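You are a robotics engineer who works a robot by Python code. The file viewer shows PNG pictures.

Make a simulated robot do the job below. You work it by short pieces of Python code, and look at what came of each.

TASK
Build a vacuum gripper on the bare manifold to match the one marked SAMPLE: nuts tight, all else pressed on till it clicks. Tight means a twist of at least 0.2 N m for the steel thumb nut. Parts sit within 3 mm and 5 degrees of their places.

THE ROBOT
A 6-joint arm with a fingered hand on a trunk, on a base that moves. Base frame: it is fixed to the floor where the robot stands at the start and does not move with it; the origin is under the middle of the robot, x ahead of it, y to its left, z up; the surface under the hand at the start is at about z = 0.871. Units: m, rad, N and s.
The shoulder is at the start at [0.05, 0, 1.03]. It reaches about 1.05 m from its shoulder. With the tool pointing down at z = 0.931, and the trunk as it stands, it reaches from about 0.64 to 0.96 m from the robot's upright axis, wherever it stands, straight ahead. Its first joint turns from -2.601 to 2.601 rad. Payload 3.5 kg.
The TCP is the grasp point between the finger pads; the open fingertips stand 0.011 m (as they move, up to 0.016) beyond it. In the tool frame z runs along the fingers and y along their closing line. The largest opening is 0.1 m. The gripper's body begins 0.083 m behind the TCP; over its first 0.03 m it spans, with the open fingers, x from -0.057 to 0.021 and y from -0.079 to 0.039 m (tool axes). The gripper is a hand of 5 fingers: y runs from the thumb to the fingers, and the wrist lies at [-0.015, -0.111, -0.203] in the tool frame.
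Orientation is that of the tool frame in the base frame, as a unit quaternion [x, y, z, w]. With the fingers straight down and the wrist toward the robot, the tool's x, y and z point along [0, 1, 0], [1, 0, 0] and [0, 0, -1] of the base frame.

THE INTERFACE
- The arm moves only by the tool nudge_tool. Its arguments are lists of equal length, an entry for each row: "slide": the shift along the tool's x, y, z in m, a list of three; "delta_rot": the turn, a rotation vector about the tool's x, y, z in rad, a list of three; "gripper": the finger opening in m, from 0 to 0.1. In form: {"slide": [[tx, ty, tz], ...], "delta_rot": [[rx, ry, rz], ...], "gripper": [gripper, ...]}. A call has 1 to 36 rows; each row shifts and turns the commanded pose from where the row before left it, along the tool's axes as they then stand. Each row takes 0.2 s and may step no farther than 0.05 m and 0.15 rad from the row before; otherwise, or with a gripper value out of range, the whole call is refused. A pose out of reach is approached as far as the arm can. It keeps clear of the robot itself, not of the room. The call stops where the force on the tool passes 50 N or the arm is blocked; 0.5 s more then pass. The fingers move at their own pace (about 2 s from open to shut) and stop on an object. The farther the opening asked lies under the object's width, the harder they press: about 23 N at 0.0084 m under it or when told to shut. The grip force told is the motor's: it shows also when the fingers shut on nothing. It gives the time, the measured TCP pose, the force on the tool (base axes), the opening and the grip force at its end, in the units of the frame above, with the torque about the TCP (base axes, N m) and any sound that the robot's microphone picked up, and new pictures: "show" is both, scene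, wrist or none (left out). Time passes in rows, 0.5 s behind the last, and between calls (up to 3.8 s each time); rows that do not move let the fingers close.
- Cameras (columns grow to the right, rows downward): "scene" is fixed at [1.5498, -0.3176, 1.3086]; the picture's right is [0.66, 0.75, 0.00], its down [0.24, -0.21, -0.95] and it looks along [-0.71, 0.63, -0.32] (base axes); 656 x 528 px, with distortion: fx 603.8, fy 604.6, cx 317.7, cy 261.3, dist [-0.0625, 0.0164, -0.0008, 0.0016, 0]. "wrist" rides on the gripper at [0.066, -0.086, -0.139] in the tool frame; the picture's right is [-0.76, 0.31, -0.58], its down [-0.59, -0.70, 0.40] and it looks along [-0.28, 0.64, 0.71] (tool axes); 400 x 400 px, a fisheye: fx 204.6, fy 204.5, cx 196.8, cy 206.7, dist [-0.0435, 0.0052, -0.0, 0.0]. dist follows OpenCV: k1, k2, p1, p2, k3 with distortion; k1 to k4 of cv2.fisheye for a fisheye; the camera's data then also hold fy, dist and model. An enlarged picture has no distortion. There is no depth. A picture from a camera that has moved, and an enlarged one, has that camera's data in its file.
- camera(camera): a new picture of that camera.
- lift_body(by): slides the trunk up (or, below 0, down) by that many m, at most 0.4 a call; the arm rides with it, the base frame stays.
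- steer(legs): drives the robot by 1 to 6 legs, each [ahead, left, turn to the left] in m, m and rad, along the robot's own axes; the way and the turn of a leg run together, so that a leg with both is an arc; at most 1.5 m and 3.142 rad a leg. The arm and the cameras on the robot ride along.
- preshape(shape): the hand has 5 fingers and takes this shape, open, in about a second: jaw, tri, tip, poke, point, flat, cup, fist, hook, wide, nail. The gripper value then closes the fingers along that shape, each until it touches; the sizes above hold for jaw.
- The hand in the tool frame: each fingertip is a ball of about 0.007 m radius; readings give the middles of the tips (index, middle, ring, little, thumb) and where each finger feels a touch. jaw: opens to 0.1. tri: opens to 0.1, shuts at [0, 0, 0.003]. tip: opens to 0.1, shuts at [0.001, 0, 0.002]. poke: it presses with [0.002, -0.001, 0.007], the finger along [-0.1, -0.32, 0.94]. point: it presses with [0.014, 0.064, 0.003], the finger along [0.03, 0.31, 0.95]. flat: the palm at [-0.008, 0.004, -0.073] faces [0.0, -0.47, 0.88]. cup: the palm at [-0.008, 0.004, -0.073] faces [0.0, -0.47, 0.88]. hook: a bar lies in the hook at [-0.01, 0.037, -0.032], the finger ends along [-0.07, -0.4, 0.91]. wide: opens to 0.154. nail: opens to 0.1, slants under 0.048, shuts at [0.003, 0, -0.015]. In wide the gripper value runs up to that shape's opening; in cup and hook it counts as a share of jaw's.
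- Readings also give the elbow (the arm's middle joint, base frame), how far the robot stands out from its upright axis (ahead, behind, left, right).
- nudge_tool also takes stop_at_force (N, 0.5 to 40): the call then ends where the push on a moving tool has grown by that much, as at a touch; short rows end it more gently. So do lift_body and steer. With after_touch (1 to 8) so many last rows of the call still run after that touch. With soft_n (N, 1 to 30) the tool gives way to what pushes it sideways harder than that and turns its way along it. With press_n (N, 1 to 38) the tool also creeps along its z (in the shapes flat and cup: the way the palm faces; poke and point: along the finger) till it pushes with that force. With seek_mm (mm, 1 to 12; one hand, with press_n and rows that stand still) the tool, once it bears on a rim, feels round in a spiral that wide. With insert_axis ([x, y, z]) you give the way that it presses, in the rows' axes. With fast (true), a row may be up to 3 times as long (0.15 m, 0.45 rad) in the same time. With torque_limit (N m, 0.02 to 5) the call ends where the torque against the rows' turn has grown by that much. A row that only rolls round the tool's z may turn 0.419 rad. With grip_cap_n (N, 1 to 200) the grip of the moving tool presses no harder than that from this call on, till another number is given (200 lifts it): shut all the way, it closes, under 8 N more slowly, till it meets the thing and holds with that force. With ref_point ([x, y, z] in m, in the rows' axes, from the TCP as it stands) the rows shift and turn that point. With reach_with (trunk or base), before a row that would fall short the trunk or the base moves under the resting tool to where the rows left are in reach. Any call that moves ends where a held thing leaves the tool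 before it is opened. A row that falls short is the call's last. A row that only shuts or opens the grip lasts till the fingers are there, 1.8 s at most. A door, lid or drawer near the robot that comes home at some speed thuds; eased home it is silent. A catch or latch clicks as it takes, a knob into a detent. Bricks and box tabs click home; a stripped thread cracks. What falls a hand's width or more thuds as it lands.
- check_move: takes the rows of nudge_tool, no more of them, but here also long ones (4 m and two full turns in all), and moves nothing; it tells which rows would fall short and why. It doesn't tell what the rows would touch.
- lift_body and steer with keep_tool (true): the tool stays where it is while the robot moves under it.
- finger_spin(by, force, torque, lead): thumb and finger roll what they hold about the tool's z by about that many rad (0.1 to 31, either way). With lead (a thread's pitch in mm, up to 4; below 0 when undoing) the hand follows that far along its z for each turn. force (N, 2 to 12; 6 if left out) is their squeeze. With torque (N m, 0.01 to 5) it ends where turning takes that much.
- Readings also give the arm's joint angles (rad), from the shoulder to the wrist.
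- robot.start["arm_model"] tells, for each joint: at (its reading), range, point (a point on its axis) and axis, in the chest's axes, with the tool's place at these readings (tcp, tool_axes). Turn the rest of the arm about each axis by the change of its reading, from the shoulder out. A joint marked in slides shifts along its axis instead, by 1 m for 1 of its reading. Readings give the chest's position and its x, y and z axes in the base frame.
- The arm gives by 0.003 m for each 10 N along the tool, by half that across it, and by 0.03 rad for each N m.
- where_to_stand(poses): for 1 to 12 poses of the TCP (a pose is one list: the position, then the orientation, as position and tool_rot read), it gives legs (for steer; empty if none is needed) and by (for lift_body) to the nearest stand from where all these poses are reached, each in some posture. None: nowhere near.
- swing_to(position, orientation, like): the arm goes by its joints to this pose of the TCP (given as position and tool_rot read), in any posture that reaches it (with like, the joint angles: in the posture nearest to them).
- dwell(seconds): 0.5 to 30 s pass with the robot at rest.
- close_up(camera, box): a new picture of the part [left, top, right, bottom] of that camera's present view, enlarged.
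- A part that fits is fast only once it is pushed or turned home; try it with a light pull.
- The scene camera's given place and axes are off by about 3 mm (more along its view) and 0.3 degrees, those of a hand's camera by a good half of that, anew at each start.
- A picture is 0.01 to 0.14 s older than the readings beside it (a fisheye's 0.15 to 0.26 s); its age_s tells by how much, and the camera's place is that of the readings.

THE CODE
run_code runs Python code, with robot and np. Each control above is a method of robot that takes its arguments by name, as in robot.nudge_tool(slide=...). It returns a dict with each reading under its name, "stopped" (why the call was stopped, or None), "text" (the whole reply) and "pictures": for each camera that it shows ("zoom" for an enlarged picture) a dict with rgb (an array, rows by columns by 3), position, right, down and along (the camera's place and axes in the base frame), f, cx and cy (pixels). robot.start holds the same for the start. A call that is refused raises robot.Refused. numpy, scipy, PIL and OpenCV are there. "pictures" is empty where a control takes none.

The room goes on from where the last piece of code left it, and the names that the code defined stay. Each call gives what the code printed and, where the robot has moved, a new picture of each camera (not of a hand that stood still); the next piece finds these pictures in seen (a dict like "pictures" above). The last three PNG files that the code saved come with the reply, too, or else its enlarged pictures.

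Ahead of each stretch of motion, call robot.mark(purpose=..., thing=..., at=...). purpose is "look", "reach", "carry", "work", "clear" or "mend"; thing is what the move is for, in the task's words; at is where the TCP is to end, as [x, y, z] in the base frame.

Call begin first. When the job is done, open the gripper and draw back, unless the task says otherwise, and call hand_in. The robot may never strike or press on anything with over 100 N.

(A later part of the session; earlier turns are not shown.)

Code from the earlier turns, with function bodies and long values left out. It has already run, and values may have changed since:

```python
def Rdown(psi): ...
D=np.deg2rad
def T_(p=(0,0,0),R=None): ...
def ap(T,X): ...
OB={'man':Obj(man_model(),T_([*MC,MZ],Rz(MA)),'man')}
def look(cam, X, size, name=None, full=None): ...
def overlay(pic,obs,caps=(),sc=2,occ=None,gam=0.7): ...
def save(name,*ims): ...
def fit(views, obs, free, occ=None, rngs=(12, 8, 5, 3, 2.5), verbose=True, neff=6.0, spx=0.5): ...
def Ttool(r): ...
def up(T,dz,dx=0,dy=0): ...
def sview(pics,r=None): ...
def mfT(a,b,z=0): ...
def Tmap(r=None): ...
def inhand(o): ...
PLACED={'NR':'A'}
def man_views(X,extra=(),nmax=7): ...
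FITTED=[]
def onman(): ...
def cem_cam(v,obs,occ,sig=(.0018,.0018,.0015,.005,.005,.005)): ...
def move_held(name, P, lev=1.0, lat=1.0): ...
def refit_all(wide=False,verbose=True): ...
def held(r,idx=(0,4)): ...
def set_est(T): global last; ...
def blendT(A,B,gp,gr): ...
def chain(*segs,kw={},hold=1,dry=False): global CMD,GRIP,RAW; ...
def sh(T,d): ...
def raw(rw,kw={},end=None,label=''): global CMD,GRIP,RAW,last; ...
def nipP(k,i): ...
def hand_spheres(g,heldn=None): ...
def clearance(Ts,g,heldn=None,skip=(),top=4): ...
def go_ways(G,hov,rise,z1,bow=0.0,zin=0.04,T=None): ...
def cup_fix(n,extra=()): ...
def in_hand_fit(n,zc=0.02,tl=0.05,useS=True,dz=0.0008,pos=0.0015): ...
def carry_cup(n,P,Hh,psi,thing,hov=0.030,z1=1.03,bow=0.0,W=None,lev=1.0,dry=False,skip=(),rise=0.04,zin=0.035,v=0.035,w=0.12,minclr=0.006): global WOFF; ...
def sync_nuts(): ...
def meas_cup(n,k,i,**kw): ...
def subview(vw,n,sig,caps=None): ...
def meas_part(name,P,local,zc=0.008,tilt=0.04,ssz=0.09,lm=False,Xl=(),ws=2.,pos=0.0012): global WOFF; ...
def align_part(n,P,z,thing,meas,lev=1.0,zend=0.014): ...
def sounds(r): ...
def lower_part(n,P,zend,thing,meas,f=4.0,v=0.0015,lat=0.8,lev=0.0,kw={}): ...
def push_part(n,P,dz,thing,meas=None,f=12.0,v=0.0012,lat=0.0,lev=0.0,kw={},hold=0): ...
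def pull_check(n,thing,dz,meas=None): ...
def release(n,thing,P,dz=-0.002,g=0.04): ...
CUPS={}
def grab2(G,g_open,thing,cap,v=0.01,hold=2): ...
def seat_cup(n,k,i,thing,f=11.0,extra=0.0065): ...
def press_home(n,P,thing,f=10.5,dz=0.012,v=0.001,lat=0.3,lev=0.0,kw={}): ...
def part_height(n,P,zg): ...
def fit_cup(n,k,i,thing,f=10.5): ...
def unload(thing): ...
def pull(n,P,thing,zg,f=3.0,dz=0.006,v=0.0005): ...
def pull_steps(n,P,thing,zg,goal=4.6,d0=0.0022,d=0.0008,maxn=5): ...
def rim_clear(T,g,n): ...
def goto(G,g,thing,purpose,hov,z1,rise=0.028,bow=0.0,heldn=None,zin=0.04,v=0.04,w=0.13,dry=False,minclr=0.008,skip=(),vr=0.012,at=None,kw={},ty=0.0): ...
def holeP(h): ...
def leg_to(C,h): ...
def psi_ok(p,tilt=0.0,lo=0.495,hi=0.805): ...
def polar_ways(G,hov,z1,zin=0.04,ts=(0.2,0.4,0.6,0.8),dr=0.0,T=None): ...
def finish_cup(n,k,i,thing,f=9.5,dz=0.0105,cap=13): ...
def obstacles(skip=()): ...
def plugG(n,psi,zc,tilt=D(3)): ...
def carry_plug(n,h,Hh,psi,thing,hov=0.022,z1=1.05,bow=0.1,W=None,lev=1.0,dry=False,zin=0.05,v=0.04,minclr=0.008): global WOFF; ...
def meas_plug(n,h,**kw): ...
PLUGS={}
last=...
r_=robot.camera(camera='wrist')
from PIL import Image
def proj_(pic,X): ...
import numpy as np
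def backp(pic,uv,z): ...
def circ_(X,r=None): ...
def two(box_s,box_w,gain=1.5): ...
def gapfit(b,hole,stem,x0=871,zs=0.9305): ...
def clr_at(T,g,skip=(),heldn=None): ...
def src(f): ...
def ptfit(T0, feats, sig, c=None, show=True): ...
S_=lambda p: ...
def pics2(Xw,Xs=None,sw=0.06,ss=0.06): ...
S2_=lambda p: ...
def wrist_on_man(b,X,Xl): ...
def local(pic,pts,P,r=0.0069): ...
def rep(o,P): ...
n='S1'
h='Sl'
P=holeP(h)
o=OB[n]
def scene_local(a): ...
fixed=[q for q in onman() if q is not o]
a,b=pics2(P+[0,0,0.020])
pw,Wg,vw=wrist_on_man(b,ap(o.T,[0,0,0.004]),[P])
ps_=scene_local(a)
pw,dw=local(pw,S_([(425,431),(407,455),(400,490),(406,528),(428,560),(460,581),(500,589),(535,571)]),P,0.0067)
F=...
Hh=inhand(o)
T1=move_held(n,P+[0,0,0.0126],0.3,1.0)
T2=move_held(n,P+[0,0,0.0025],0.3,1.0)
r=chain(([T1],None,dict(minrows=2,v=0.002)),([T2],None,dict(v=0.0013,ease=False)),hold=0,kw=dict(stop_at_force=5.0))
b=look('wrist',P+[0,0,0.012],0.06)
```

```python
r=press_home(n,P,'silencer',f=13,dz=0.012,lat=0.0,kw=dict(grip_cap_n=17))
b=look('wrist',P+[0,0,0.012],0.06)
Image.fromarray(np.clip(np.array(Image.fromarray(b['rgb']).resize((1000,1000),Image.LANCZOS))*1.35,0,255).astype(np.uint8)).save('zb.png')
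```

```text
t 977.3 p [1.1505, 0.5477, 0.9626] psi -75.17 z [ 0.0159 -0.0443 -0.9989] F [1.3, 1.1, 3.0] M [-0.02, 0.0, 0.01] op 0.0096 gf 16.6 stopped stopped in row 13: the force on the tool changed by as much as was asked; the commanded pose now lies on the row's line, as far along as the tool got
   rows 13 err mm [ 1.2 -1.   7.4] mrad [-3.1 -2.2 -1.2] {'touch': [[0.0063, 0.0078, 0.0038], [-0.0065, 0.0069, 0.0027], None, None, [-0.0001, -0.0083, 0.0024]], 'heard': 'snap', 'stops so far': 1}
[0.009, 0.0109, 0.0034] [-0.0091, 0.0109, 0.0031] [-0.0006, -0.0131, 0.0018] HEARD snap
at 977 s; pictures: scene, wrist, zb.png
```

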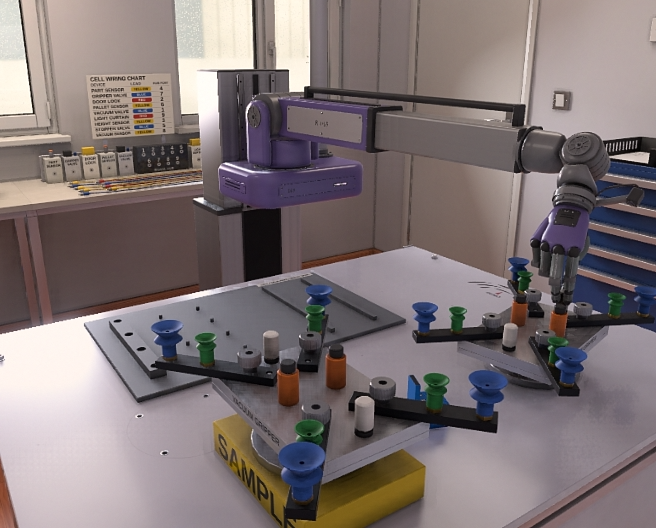

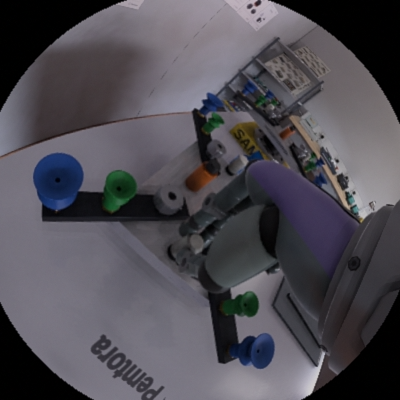

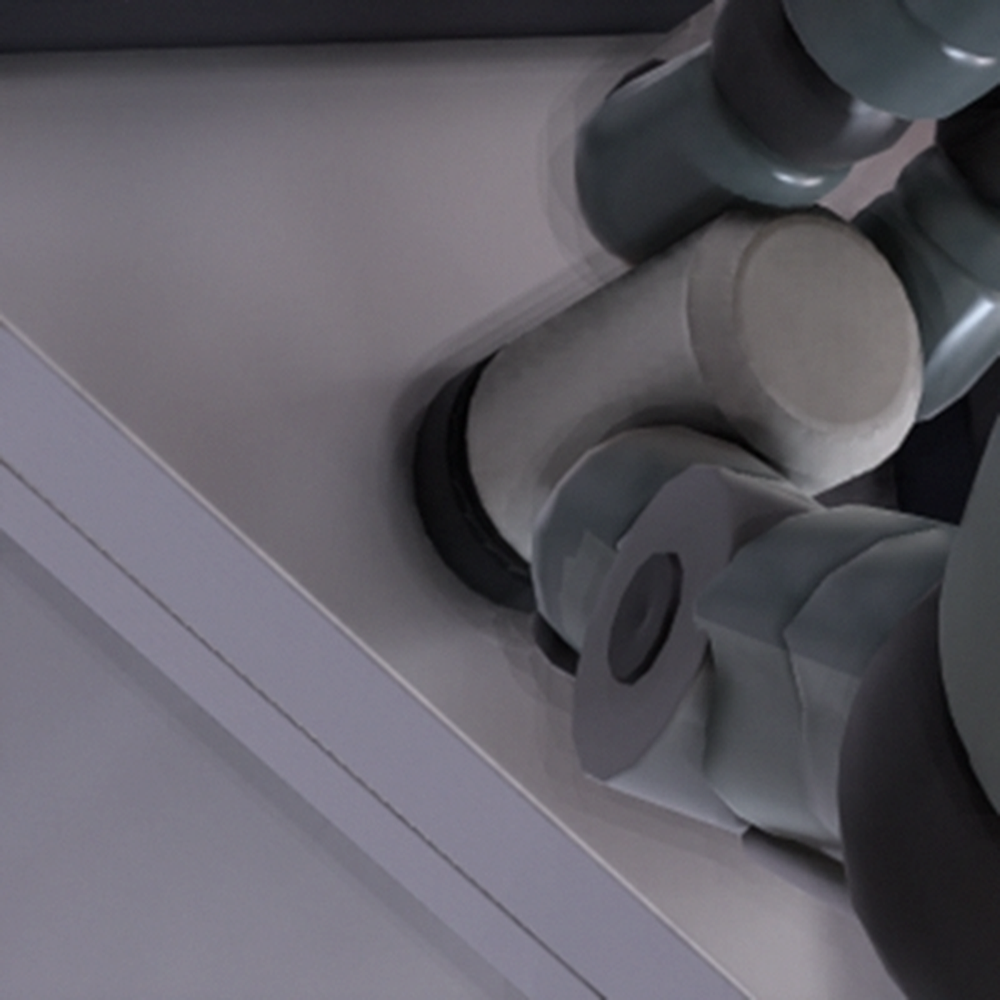

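```python
OB[n].T=T_(P+[0,0,0.0003])
T=Ttool(last); G=up(T,0.0018)
robot.mark(purpose='work',thing='silencer',at=[float(x) for x in up(T,0.003)[:3,3]])
r=chain(([G],None,dict(v=0.0012,ease=False,minrows=1)),hold=2,kw=dict(grip_cap_n=14)); set_est(G); print(r['fingertips'])
for i in range(6):
    if r['mean force'][2]<-2.3 or r.get('heard') or not held(r,(0,4)): break
    G=up(G,0.0007 if r['mean force'][2]>-0.3 else 0.0004)
    r=chain(([G],None,dict(v=0.0012,ease=False,minrows=1)),hold=2); set_est(G); print(r['fingertips'][0],r['fingertips'][1],r['fingertips'][4])
b=look('wrist',P+[0,0,0.012],0.06)
Image.fromarray(np.clip(np.array(Image.fromarray(b['rgb']).resize((1000,1000),Image.LANCZOS))*1.35,0,255).astype(np.uint8)).save('zb.png')
```

```text
t 978.3 p [1.1501, 0.5479, 0.9629] psi -75.17 z [ 0.0139 -0.0446 -0.9989] F [1.2, 1.6, 1.0] M [0.01, 0.0, 0.01] op 0.0122 gf 14.1 stopped None
   rows 4 err mm [-0.4  0.2 -1.5] mrad [-2.4  0.5 -0.9] {'mean force': [0.59, 1.12, 1.31], 'touch': [[0.0053, 0.0079, 0.003], [-0.0061, 0.0073, 0.003], None, None, [0.0009, -0.0082, 0.0025]], 'stops so far': 1}
[[0.009, 0.0109, 0.0034], [-0.0091, 0.0109, 0.0031], [-0.0229, -0.0201, -0.0549], [-0.0316, -0.0172, -0.0635], [-0.0006, -0.0131, 0.0018]]
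t 979.0 p [1.1502, 0.5478, 0.9631] psi -75.17 z [ 0.0139 -0.0446 -0.9989] F [0.7, 2.8, -2.0] M [0.03, 0.01, 0.03] op 0.0123 gf 14.6 stopped None
   rows 3 err mm [-0.3  0.1 -2. ] mrad [-2.4  0.5 -0.9] {'mean force': [1.1, 1.76, -1.45], 'touch': [[0.0055, 0.0075, 0.003], [-0.0053, 0.007, 0.0035], None, None, [0.0012, -0.0083, 0.0035]], 'stops so far': 1}
[0.009, 0.0109, 0.0034] [-0.0091, 0.0109, 0.0031] [-0.0006, -0.0131, 0.0018]
t 979.7 p [1.1502, 0.5477, 0.9631] psi -75.17 z [ 0.0139 -0.0446 -0.9989] F [1.0, 1.8, -2.0] M [0.01, -0.02, 0.02] op 0.0123 gf 14.1 stopped None
   rows 3 err mm [-0.3  0.  -2.4] mrad [-2.4  0.5 -0.9] {'mean force': [1.19, 2.07, -1.69], 'touch': [[0.0059, 0.0087, 0.0031], [-0.0064, 0.0074, 0.0035], None, None, [0.0009, -0.008, 0.0024]], 'stops so far': 1}
[0.009, 0.0109, 0.0034] [-0.0091, 0.0109, 0.0031] [-0.0006, -0.0131, 0.0018]
t 980.4 p [1.1502, 0.5477, 0.9631] psi -75.17 z [ 0.0139 -0.0446 -0.9989] F [2.6, 1.8, -1.8] M [0.02, 0.04, 0.02] op 0.0123 gf 14.3 stopped None
   rows 3 err mm [-0.3  0.  -2.8] mrad [-2.4  0.5 -0.9] {'mean force': [1.82, 2.37, -1.45], 'touch': [[0.0056, 0.008, 0.0028], [-0.0057, 0.0069, 0.0036], None, None, [0.0011, -0.0084, 0.0032]], 'stops so far': 1}
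[0.009, 0.0109, 0.0034] [-0.0091, 0.0109, 0.0031] [-0.0006, -0.0131, 0.0018]
t 981.1 p [1.1491, 0.5484, 0.964] psi -75.17 z [ 0.0139 -0.0446 -0.9989] F [1.2, 2.0, -4.2] M [0.02, 0.0, 0.03] op 0.0123 gf 14.4 stopped None
   rows 3 err mm [-1.4  0.7 -2.3] mrad [-2.4  0.5 -0.9] {'mean force': [1.39, 2.56, -3.75], 'touch': [[0.0063, 0.0079, 0.0032], [-0.0066, 0.008, 0.003], None, None, [0.0013, -0.0077, 0.0027]], 'stops so far': 1}
[0.009, 0.0109, 0.0034] [-0.0091, 0.0109, 0.0031] [0.0002, -0.013, 0.0025]
at 981 s; pictures: scene, wrist, zb.png
```

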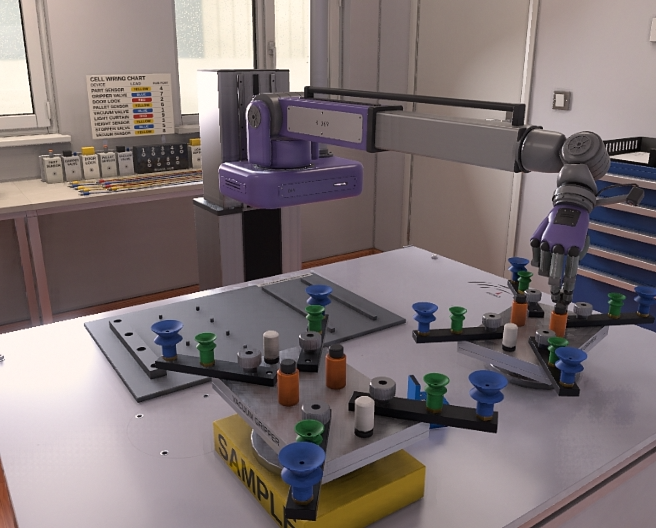

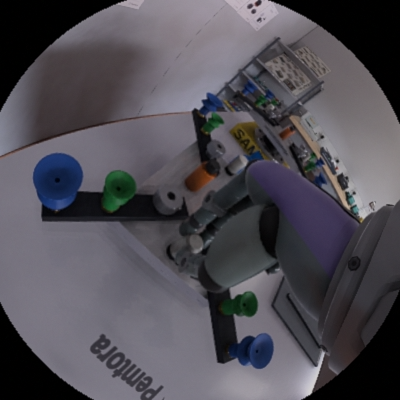

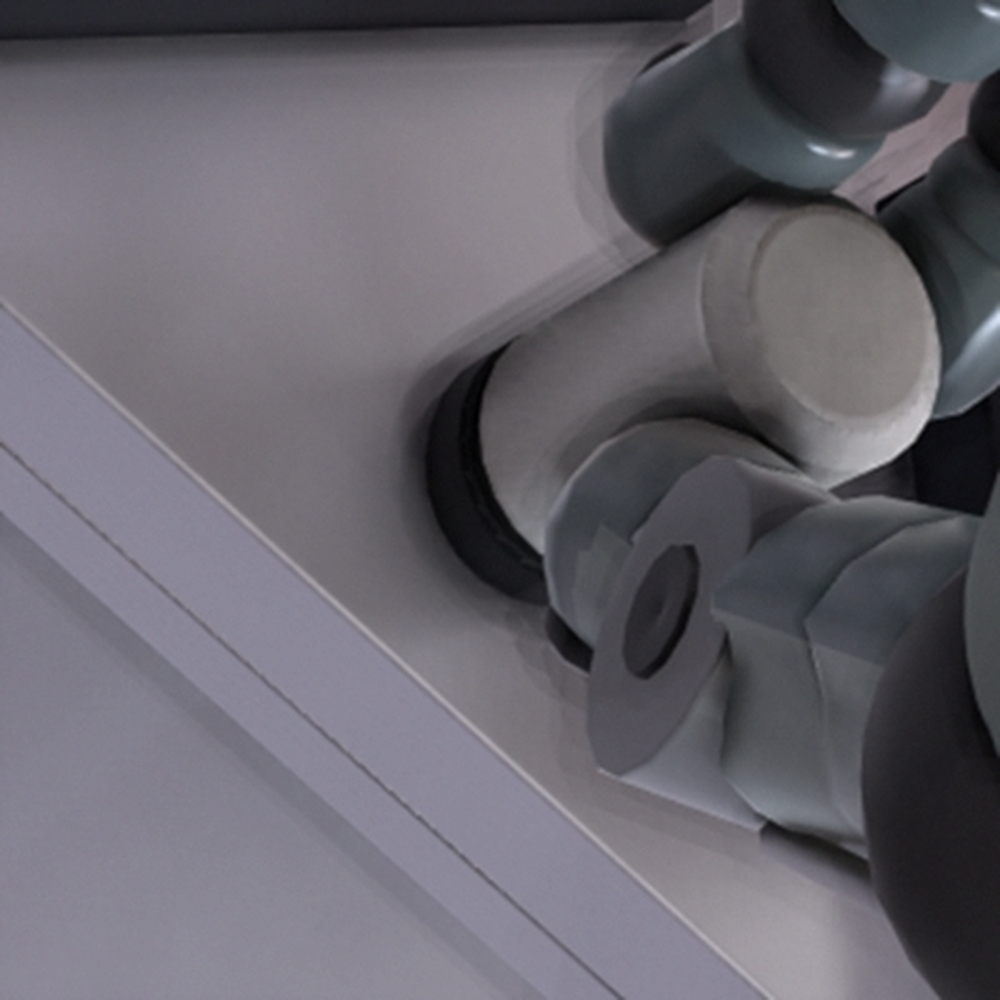

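```python
T=Ttool(last); Tq=up(sh(T,np.array([0.0003,0.0012,0])),-0.002); g_=0.030
print(rim_clear(Tq,g_,n),clr_at(Tq,g_,skip=(n,)))
assert min(rim_clear(Tq,g_,n))>2 and clr_at(Tq,g_,skip=(n,))[0][1]>3
Tf=T_([1.02,0.545,1.10],Rdown(D(-60)))
robot.mark(purpose='clear',thing='silencer',at=[float(x) for x in Tf[:3,3]])
r=chain(([Tq],None,dict(minrows=1,ease=False)),([Tq],g_,dict(minrows=1)),hold=0); set_est(blendT(CMD,RAW,0.8,0.5))
FITTED.append(n) if n not in FITTED else None; PLUGS[n]=h
print(rim_clear(Ttool(last),g_,n),clr_at(Ttool(last),g_,skip=(n,)),r['fingertips'])
assert min(rim_clear(Ttool(last),g_,n))>1.0 and 'touch' not in r
T=Ttool(last); T1=up(T,0.035); T2=up(T,0.10)
segs=(([T1],None,dict(v=0.012,ease=False)),([T2,Tf],0.06,dict(v=0.035,w=0.1,blend=0.5,gspan=(0.2,0.8),ease=True)))
Ts=chain(*segs,hold=3,dry=True)
last0=dict(last); set_est(Ts[3]); cl=clearance(Ts[4:],0.06); last=last0; print(cl); assert cl[0][1]>10
r=chain(*segs,hold=3)
Image.fromarray(r_['pictures']['wrist']['rgb'][::8,::8]).save('z.png')
```

```text
[8.4 6.4 6.7] [('N1', 4.7), ('FL', 10.4), ('NL', 15.3), ('plate', 16.8)]
t 982.8 p [1.1494, 0.5482, 0.9626] psi -75.28 z [ 0.0138 -0.0446 -0.9989] F [-0.6, 0.5, 0.2] M [0.0, 0.0, -0.01] op 0.0317 gf 0.1 stopped None
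   rows 2 err mm [-1.4 -0.7 -1.7] mrad [-2.4  0.4 -2.9] {'stops so far': 1}
[8.  7.  6.3] [('N1', 5.8), ('FL', 9.5), ('NL', 13.4), ('plate', 15.4)] [[0.0085, 0.0221, 0.0038], [-0.0094, 0.0223, 0.0045], [-0.0242, -0.0171, -0.0418], [-0.0334, -0.0165, -0.0526], [-0.0004, -0.0229, 0.0028]]
rows 14 L 0.658..0.799 q6max 1.47 every row is in reach
[('S1', np.float64(46.3), 0), ('N1', np.float64(46.9), 0), ('V2', np.float64(48.2), 0), ('V1', np.float64(51.2), 0)]
t 985.7 p [1.0199, 0.5451, 1.1009] psi -59.87 z [-0.0005  0.0019 -1.    ] F [0.4, -0.5, 0.3] M [-0.01, 0.01, -0.01] op 0.0593 gf 0.1 stopped None
   rows 14 err mm [-0.1  0.1  0.9] mrad [1.9 0.5 2.2] {'mean force': [-0.14, 0.27, -0.06], 'stops so far': 1}
at 986 s; pictures: scene, wrist, z.png
```

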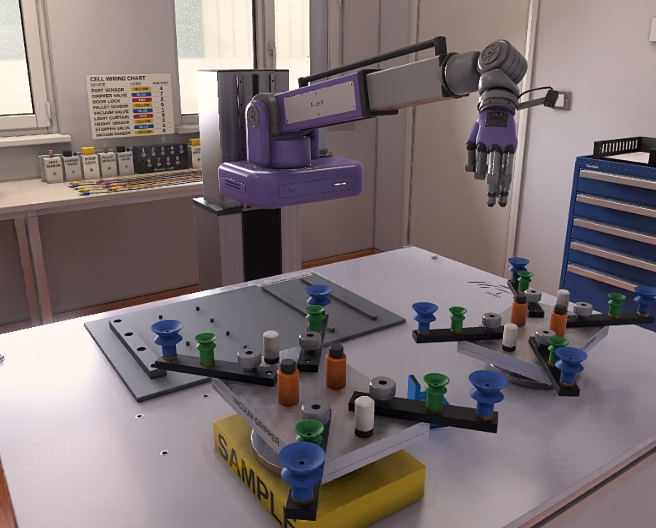

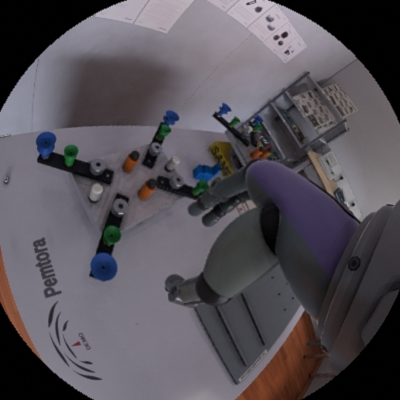

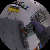

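```python
a=robot.close_up(camera='scene',box=[400,235,656,420])['pictures']['zoom']
s_=robot.close_up(camera='scene',box=[135,270,520,528])['pictures']['zoom']
b=robot.close_up(camera='wrist',box=[25,90,235,300])['pictures']['zoom']
Image.fromarray(a['rgb']).resize((1312,1054),Image.LANCZOS).save('za.png')
Image.fromarray(s_['rgb']).resize((1312,1054),Image.LANCZOS).save('zs.png')
Image.fromarray(np.clip(np.array(Image.fromarray(b['rgb']).resize((1000,1000),Image.LANCZOS))*1.35,0,255).astype(np.uint8)).save('zb.png')
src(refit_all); print(FITTED,PLACED,CUPS,PLUGS)
```

```text
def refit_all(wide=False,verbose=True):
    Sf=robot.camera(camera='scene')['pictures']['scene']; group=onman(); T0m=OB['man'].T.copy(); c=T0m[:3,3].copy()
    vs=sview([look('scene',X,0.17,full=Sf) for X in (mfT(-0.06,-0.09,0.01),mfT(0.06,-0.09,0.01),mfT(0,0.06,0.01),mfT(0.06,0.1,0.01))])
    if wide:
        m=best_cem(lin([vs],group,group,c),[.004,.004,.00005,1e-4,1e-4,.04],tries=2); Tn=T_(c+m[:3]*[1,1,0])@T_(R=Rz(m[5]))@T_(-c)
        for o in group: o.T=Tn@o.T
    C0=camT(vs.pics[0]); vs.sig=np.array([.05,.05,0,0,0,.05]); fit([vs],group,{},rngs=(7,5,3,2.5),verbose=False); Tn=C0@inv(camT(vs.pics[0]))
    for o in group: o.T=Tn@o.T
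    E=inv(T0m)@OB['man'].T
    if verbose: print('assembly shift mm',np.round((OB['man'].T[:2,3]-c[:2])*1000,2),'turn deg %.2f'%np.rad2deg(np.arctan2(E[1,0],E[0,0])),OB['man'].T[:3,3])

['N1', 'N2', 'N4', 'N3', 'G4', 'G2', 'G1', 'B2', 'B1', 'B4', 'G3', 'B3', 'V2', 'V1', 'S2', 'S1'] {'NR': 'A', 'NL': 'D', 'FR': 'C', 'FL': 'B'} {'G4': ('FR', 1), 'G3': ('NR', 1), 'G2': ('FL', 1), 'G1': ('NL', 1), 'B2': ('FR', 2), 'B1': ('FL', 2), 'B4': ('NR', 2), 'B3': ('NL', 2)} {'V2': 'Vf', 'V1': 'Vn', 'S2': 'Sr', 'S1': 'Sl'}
at 986 s; pictures: za.png, zs.png, zb.png
```

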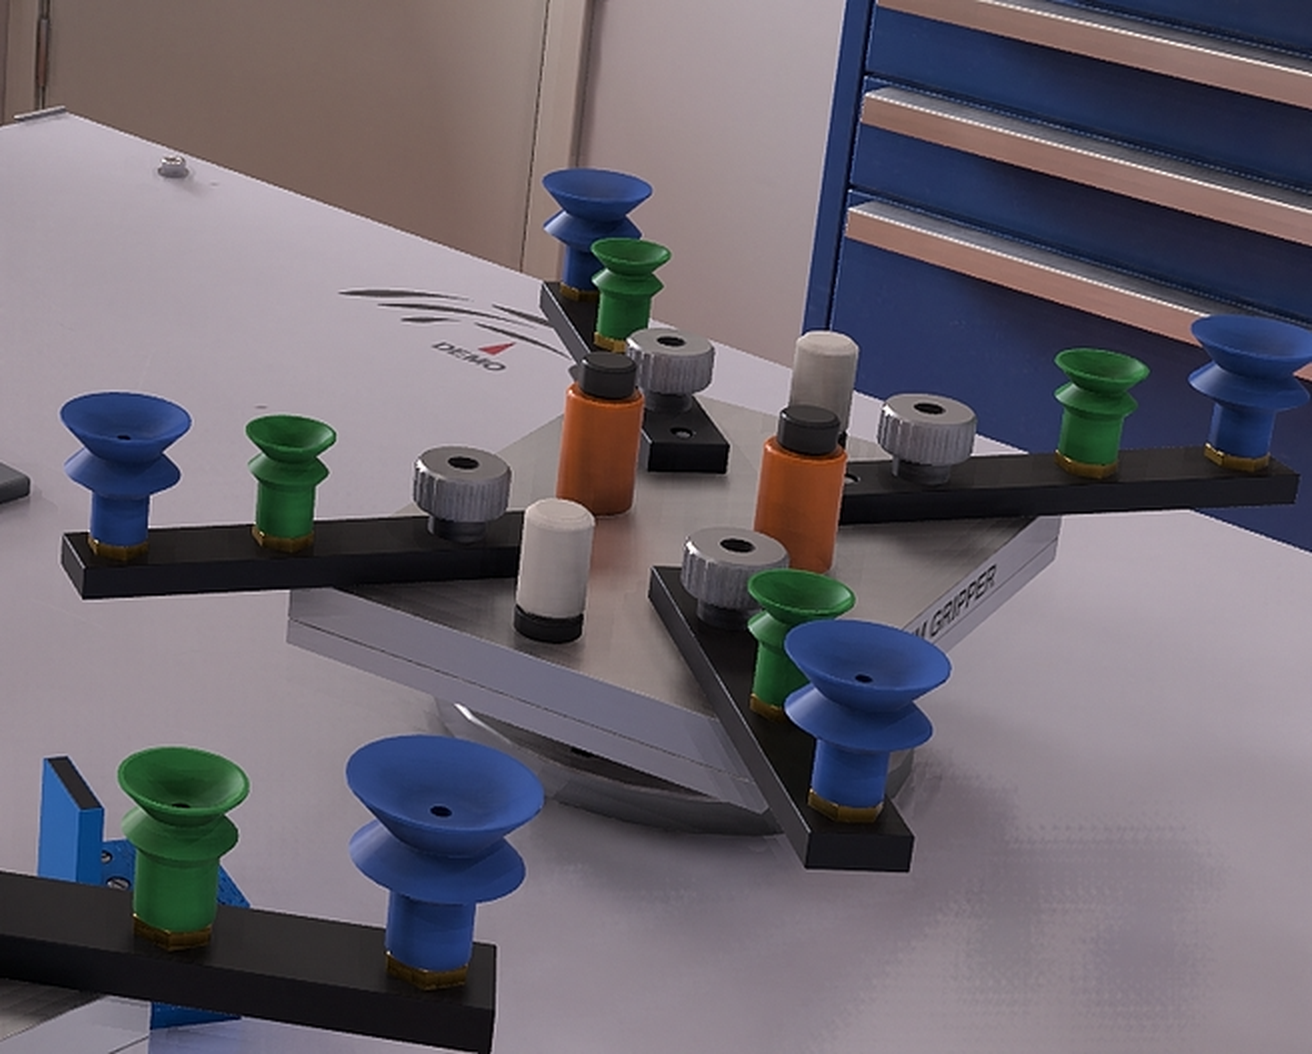

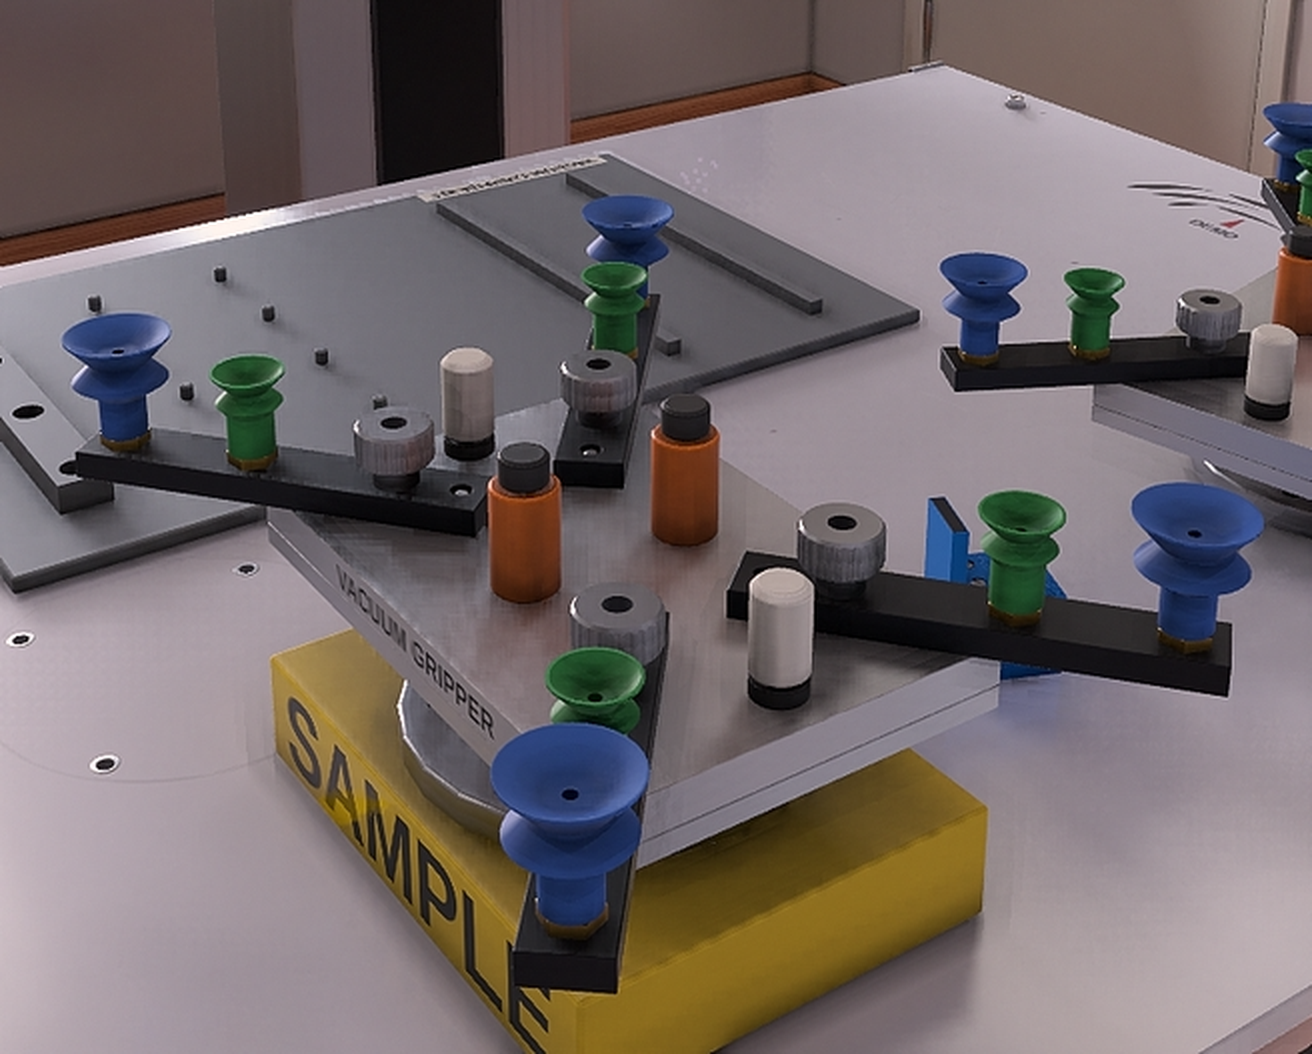

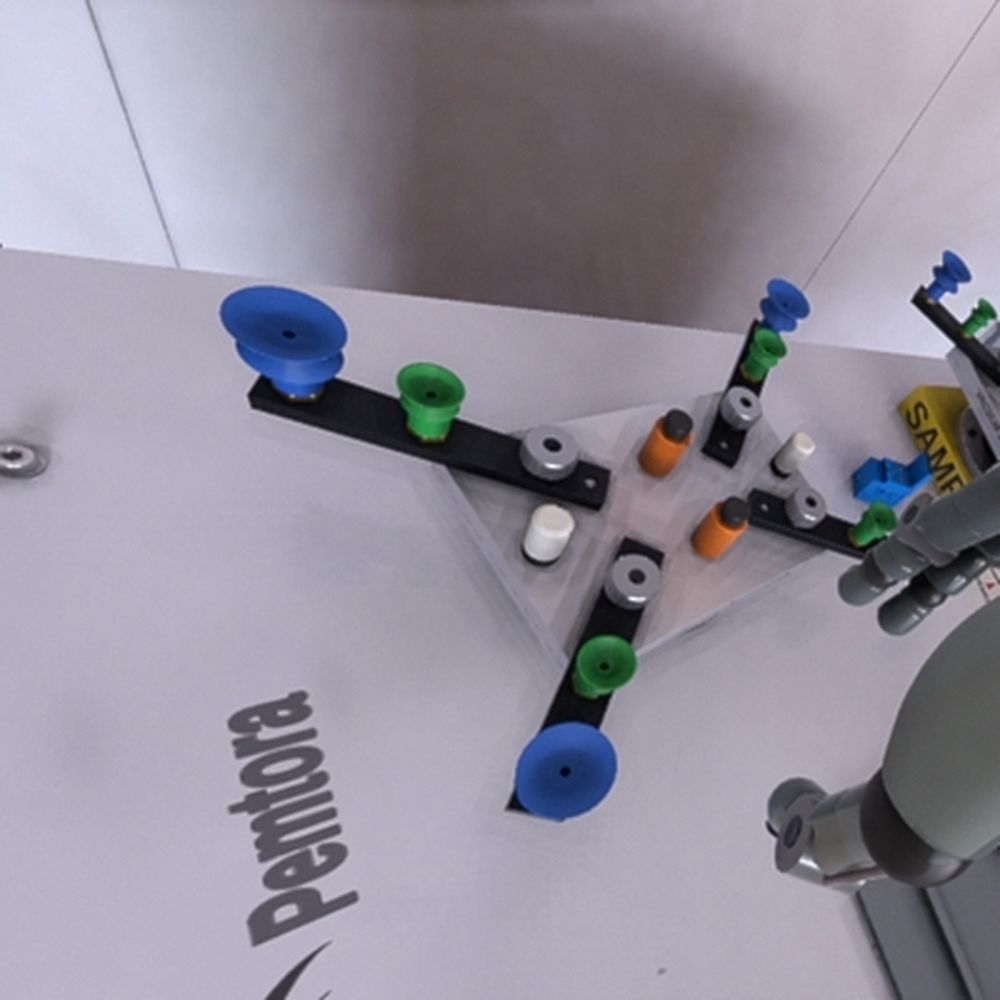

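```python
refit_all()
Sf=robot.camera(camera='scene')['pictures']['scene']
for k_ in FITTED:
    o=OB[k_]; T0=o.T.copy(); occ=onman()
    vs=sview([look('scene',ap(o.T,[0,0,0.015]),0.09,full=Sf)])
    s=fit([vs],[o],{k_:[.0005,.0005,.003,.03,.03,0]},occ=occ,rngs=(5,3,2.5),verbose=False)
    print(k_,'z %.4f'%o.T[2,3],'d mm',np.round((o.T[:3,3]-T0[:3,3])*1000,1),'tilt',np.round(np.rad2deg(o.T[:2,2]),1),list(s.values())); o.T=T0
vs=sview([look('scene',mfT(0,0,0.02),0.42,full=Sf)])
Image.fromarray(overlay(vs.pics[0],onman(),(),sc=2,gam=.6)).save('za.png')
t_=robot.close_up(camera='scene',box=[70,255,420,440])['pictures']['zoom']; Image.fromarray(t_['rgb']).save('zt.png')
```

```text
assembly shift mm [0.1  0.06] turn deg 0.02 [1.1605 0.4621 0.93  ]
N1 z 0.9399 d mm [ 0.1  0.3 -0.1] tilt [-0.3  1.1] [[296, 249]]
N2 z 0.9398 d mm [-0.1  0.1 -0.1] tilt [-0.4  1.1] [[254, 216]]
N4 z 0.9400 d mm [0.2 0.2 0. ] tilt [-0.7  0.9] [[255, 205]]
N3 z 0.9399 d mm [-0.   0.1 -0.1] tilt [-0.5  1.3] [[297, 243]]
G4 z 0.9441 d mm [ 0.1 -0.3  0.2] tilt [ 0.2 -0.2] [[215, 188]]
G2 z 0.9445 d mm [-0.  -0.2  0.5] tilt [ 0.6 -1.2] [[301, 247]]
G1 z 0.9443 d mm [-0.2 -0.3  0.3] tilt [ 0.3 -0.3] [[284, 265]]
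B2 z 0.9450 d mm [ 0.4 -0.9  0.5] tilt [ 0.3 -0.9] [[406, 287]]
B1 z 0.9448 d mm [-0.  -0.3  0.3] tilt [ 0.3 -1.1] [[337, 278]]
B4 z 0.9451 d mm [ 0.2 -0.8  0.9] tilt [ 0.7 -0.7] [[409, 310]]
G3 z 0.9443 d mm [-0.1 -0.5  0.2] tilt [-0. -0.] [[303, 286]]
B3 z 0.9449 d mm [-0.  -0.5  0.3] tilt [-0.1 -0.3] [[341, 291]]
V2 z 0.9306 d mm [0.1 0.2 0.1] tilt [ 0.3 -0.5] [[228, 216]]
V1 z 0.9308 d mm [0.  0.1 0.3] tilt [ 0.2 -0.5] [[257, 239]]
S2 z 0.9305 d mm [ 0.1 -0.1  0.3] tilt [ 1.1 -1.7] [[253, 218]]
S1 z 0.9309 d mm [ 0.1 -0.   0.6] tilt [ 2.  -3.9] [[164, 131]]
at 986 s; pictures: za.png, zt.png
```

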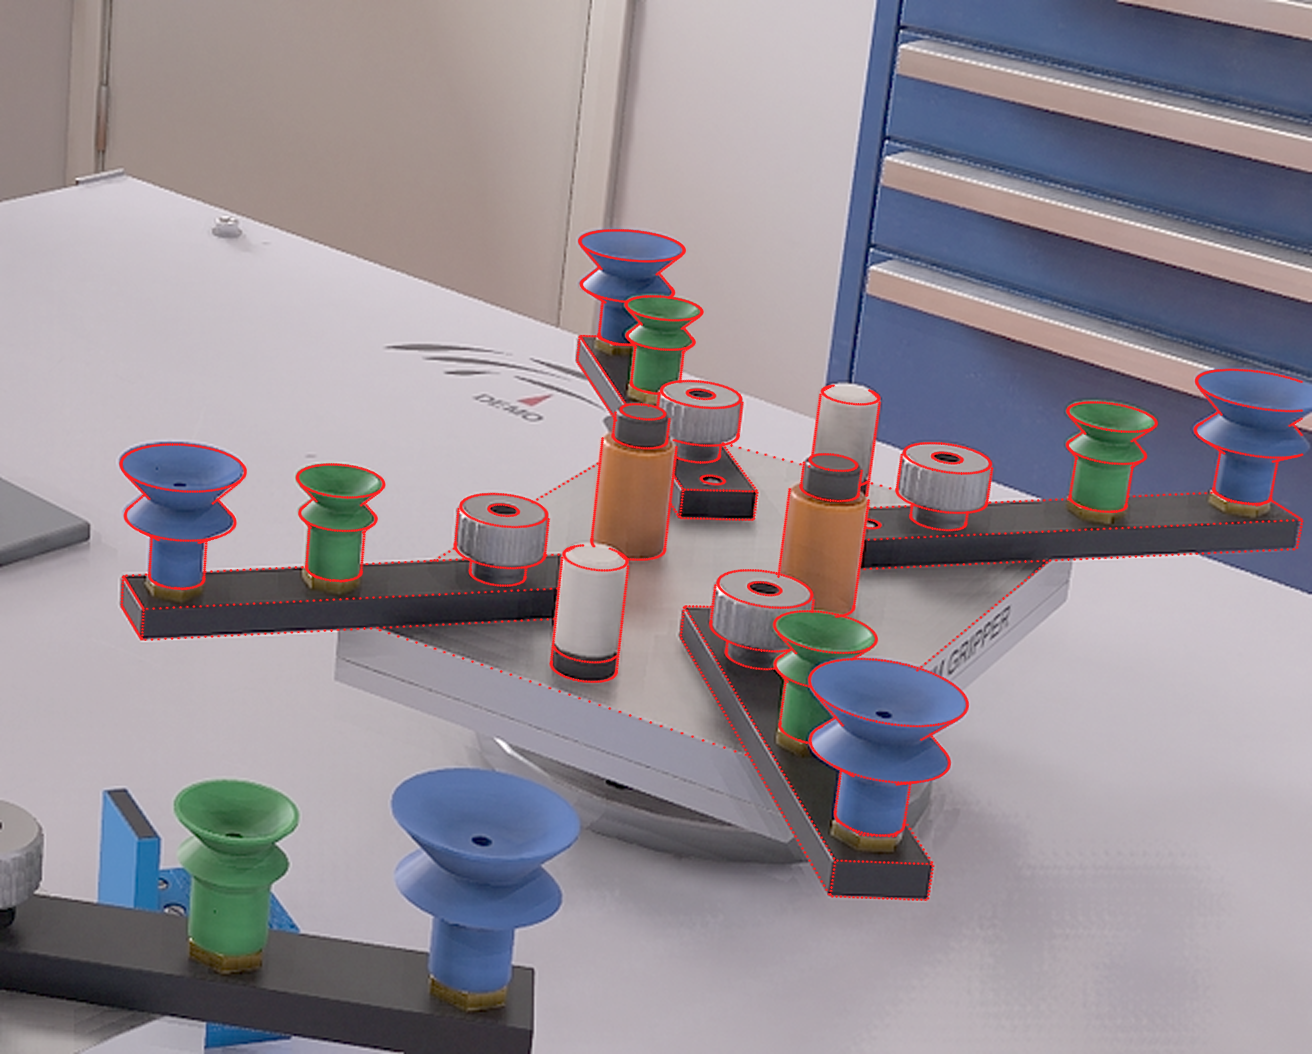

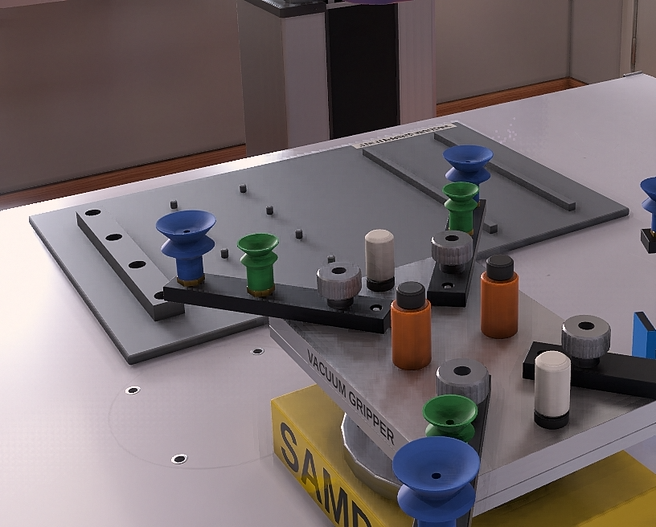

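```python
o=OB['S1']; X=ap(o.T,[0,0,0.018]); vw,Sf=man_views(X,extra=[ap(OB['V2'].T,[0,0,0.02]),ap(OB['V1'].T,[0,0,0.02])],nmax=7); fixed=[q for q in onman() if q is not o]; occ=fixed+[o]
cem_cam(vw,fixed,occ); fit([vw],fixed,{},occ=occ,rngs=(5,3,2.5),verbose=False)
v2=subview(vw,1,[1e-4,1e-4,2e-4,3e-4,3e-4,3e-4]); vs=sview([look('scene',X,0.09,full=Sf)])
im0=overlay(v2.pics[0],occ,(),sc=2,gam=.6); T0=o.T.copy()
s=fit([v2,vs],[o],{'S1':[.0005,.0005,.002,.05,.05,0]},occ=occ,rngs=(4,2.5,2.5),verbose=False)
print('d mm',np.round((o.T[:3,3]-holeP('Sl'))*1000,1),'tilt',np.round(np.rad2deg(o.T[:2,2]),1),list(s.values())); o.T=T0
Image.fromarray(np.hstack([im0,overlay(v2.pics[0],[],(),sc=2,gam=.6)])).save('za.png')
```

```text
d mm [0.2 0.  0. ] tilt [-0.4  0.4] [[243, 198], [153, 111]]
at 986 s; pictures: za.png
```

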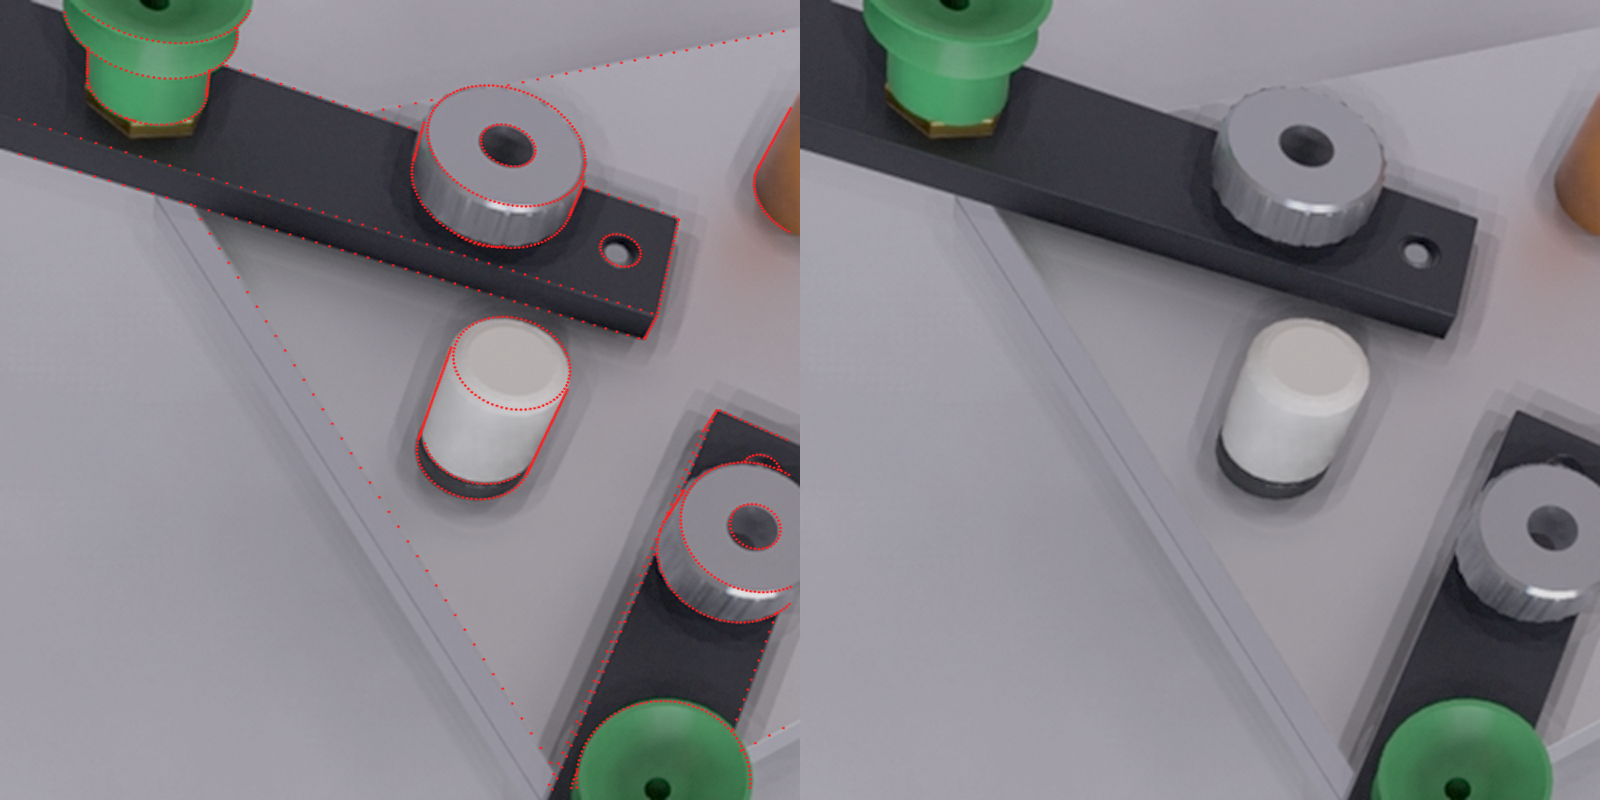

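Request:
hand_in()

```text
Handed in.
```

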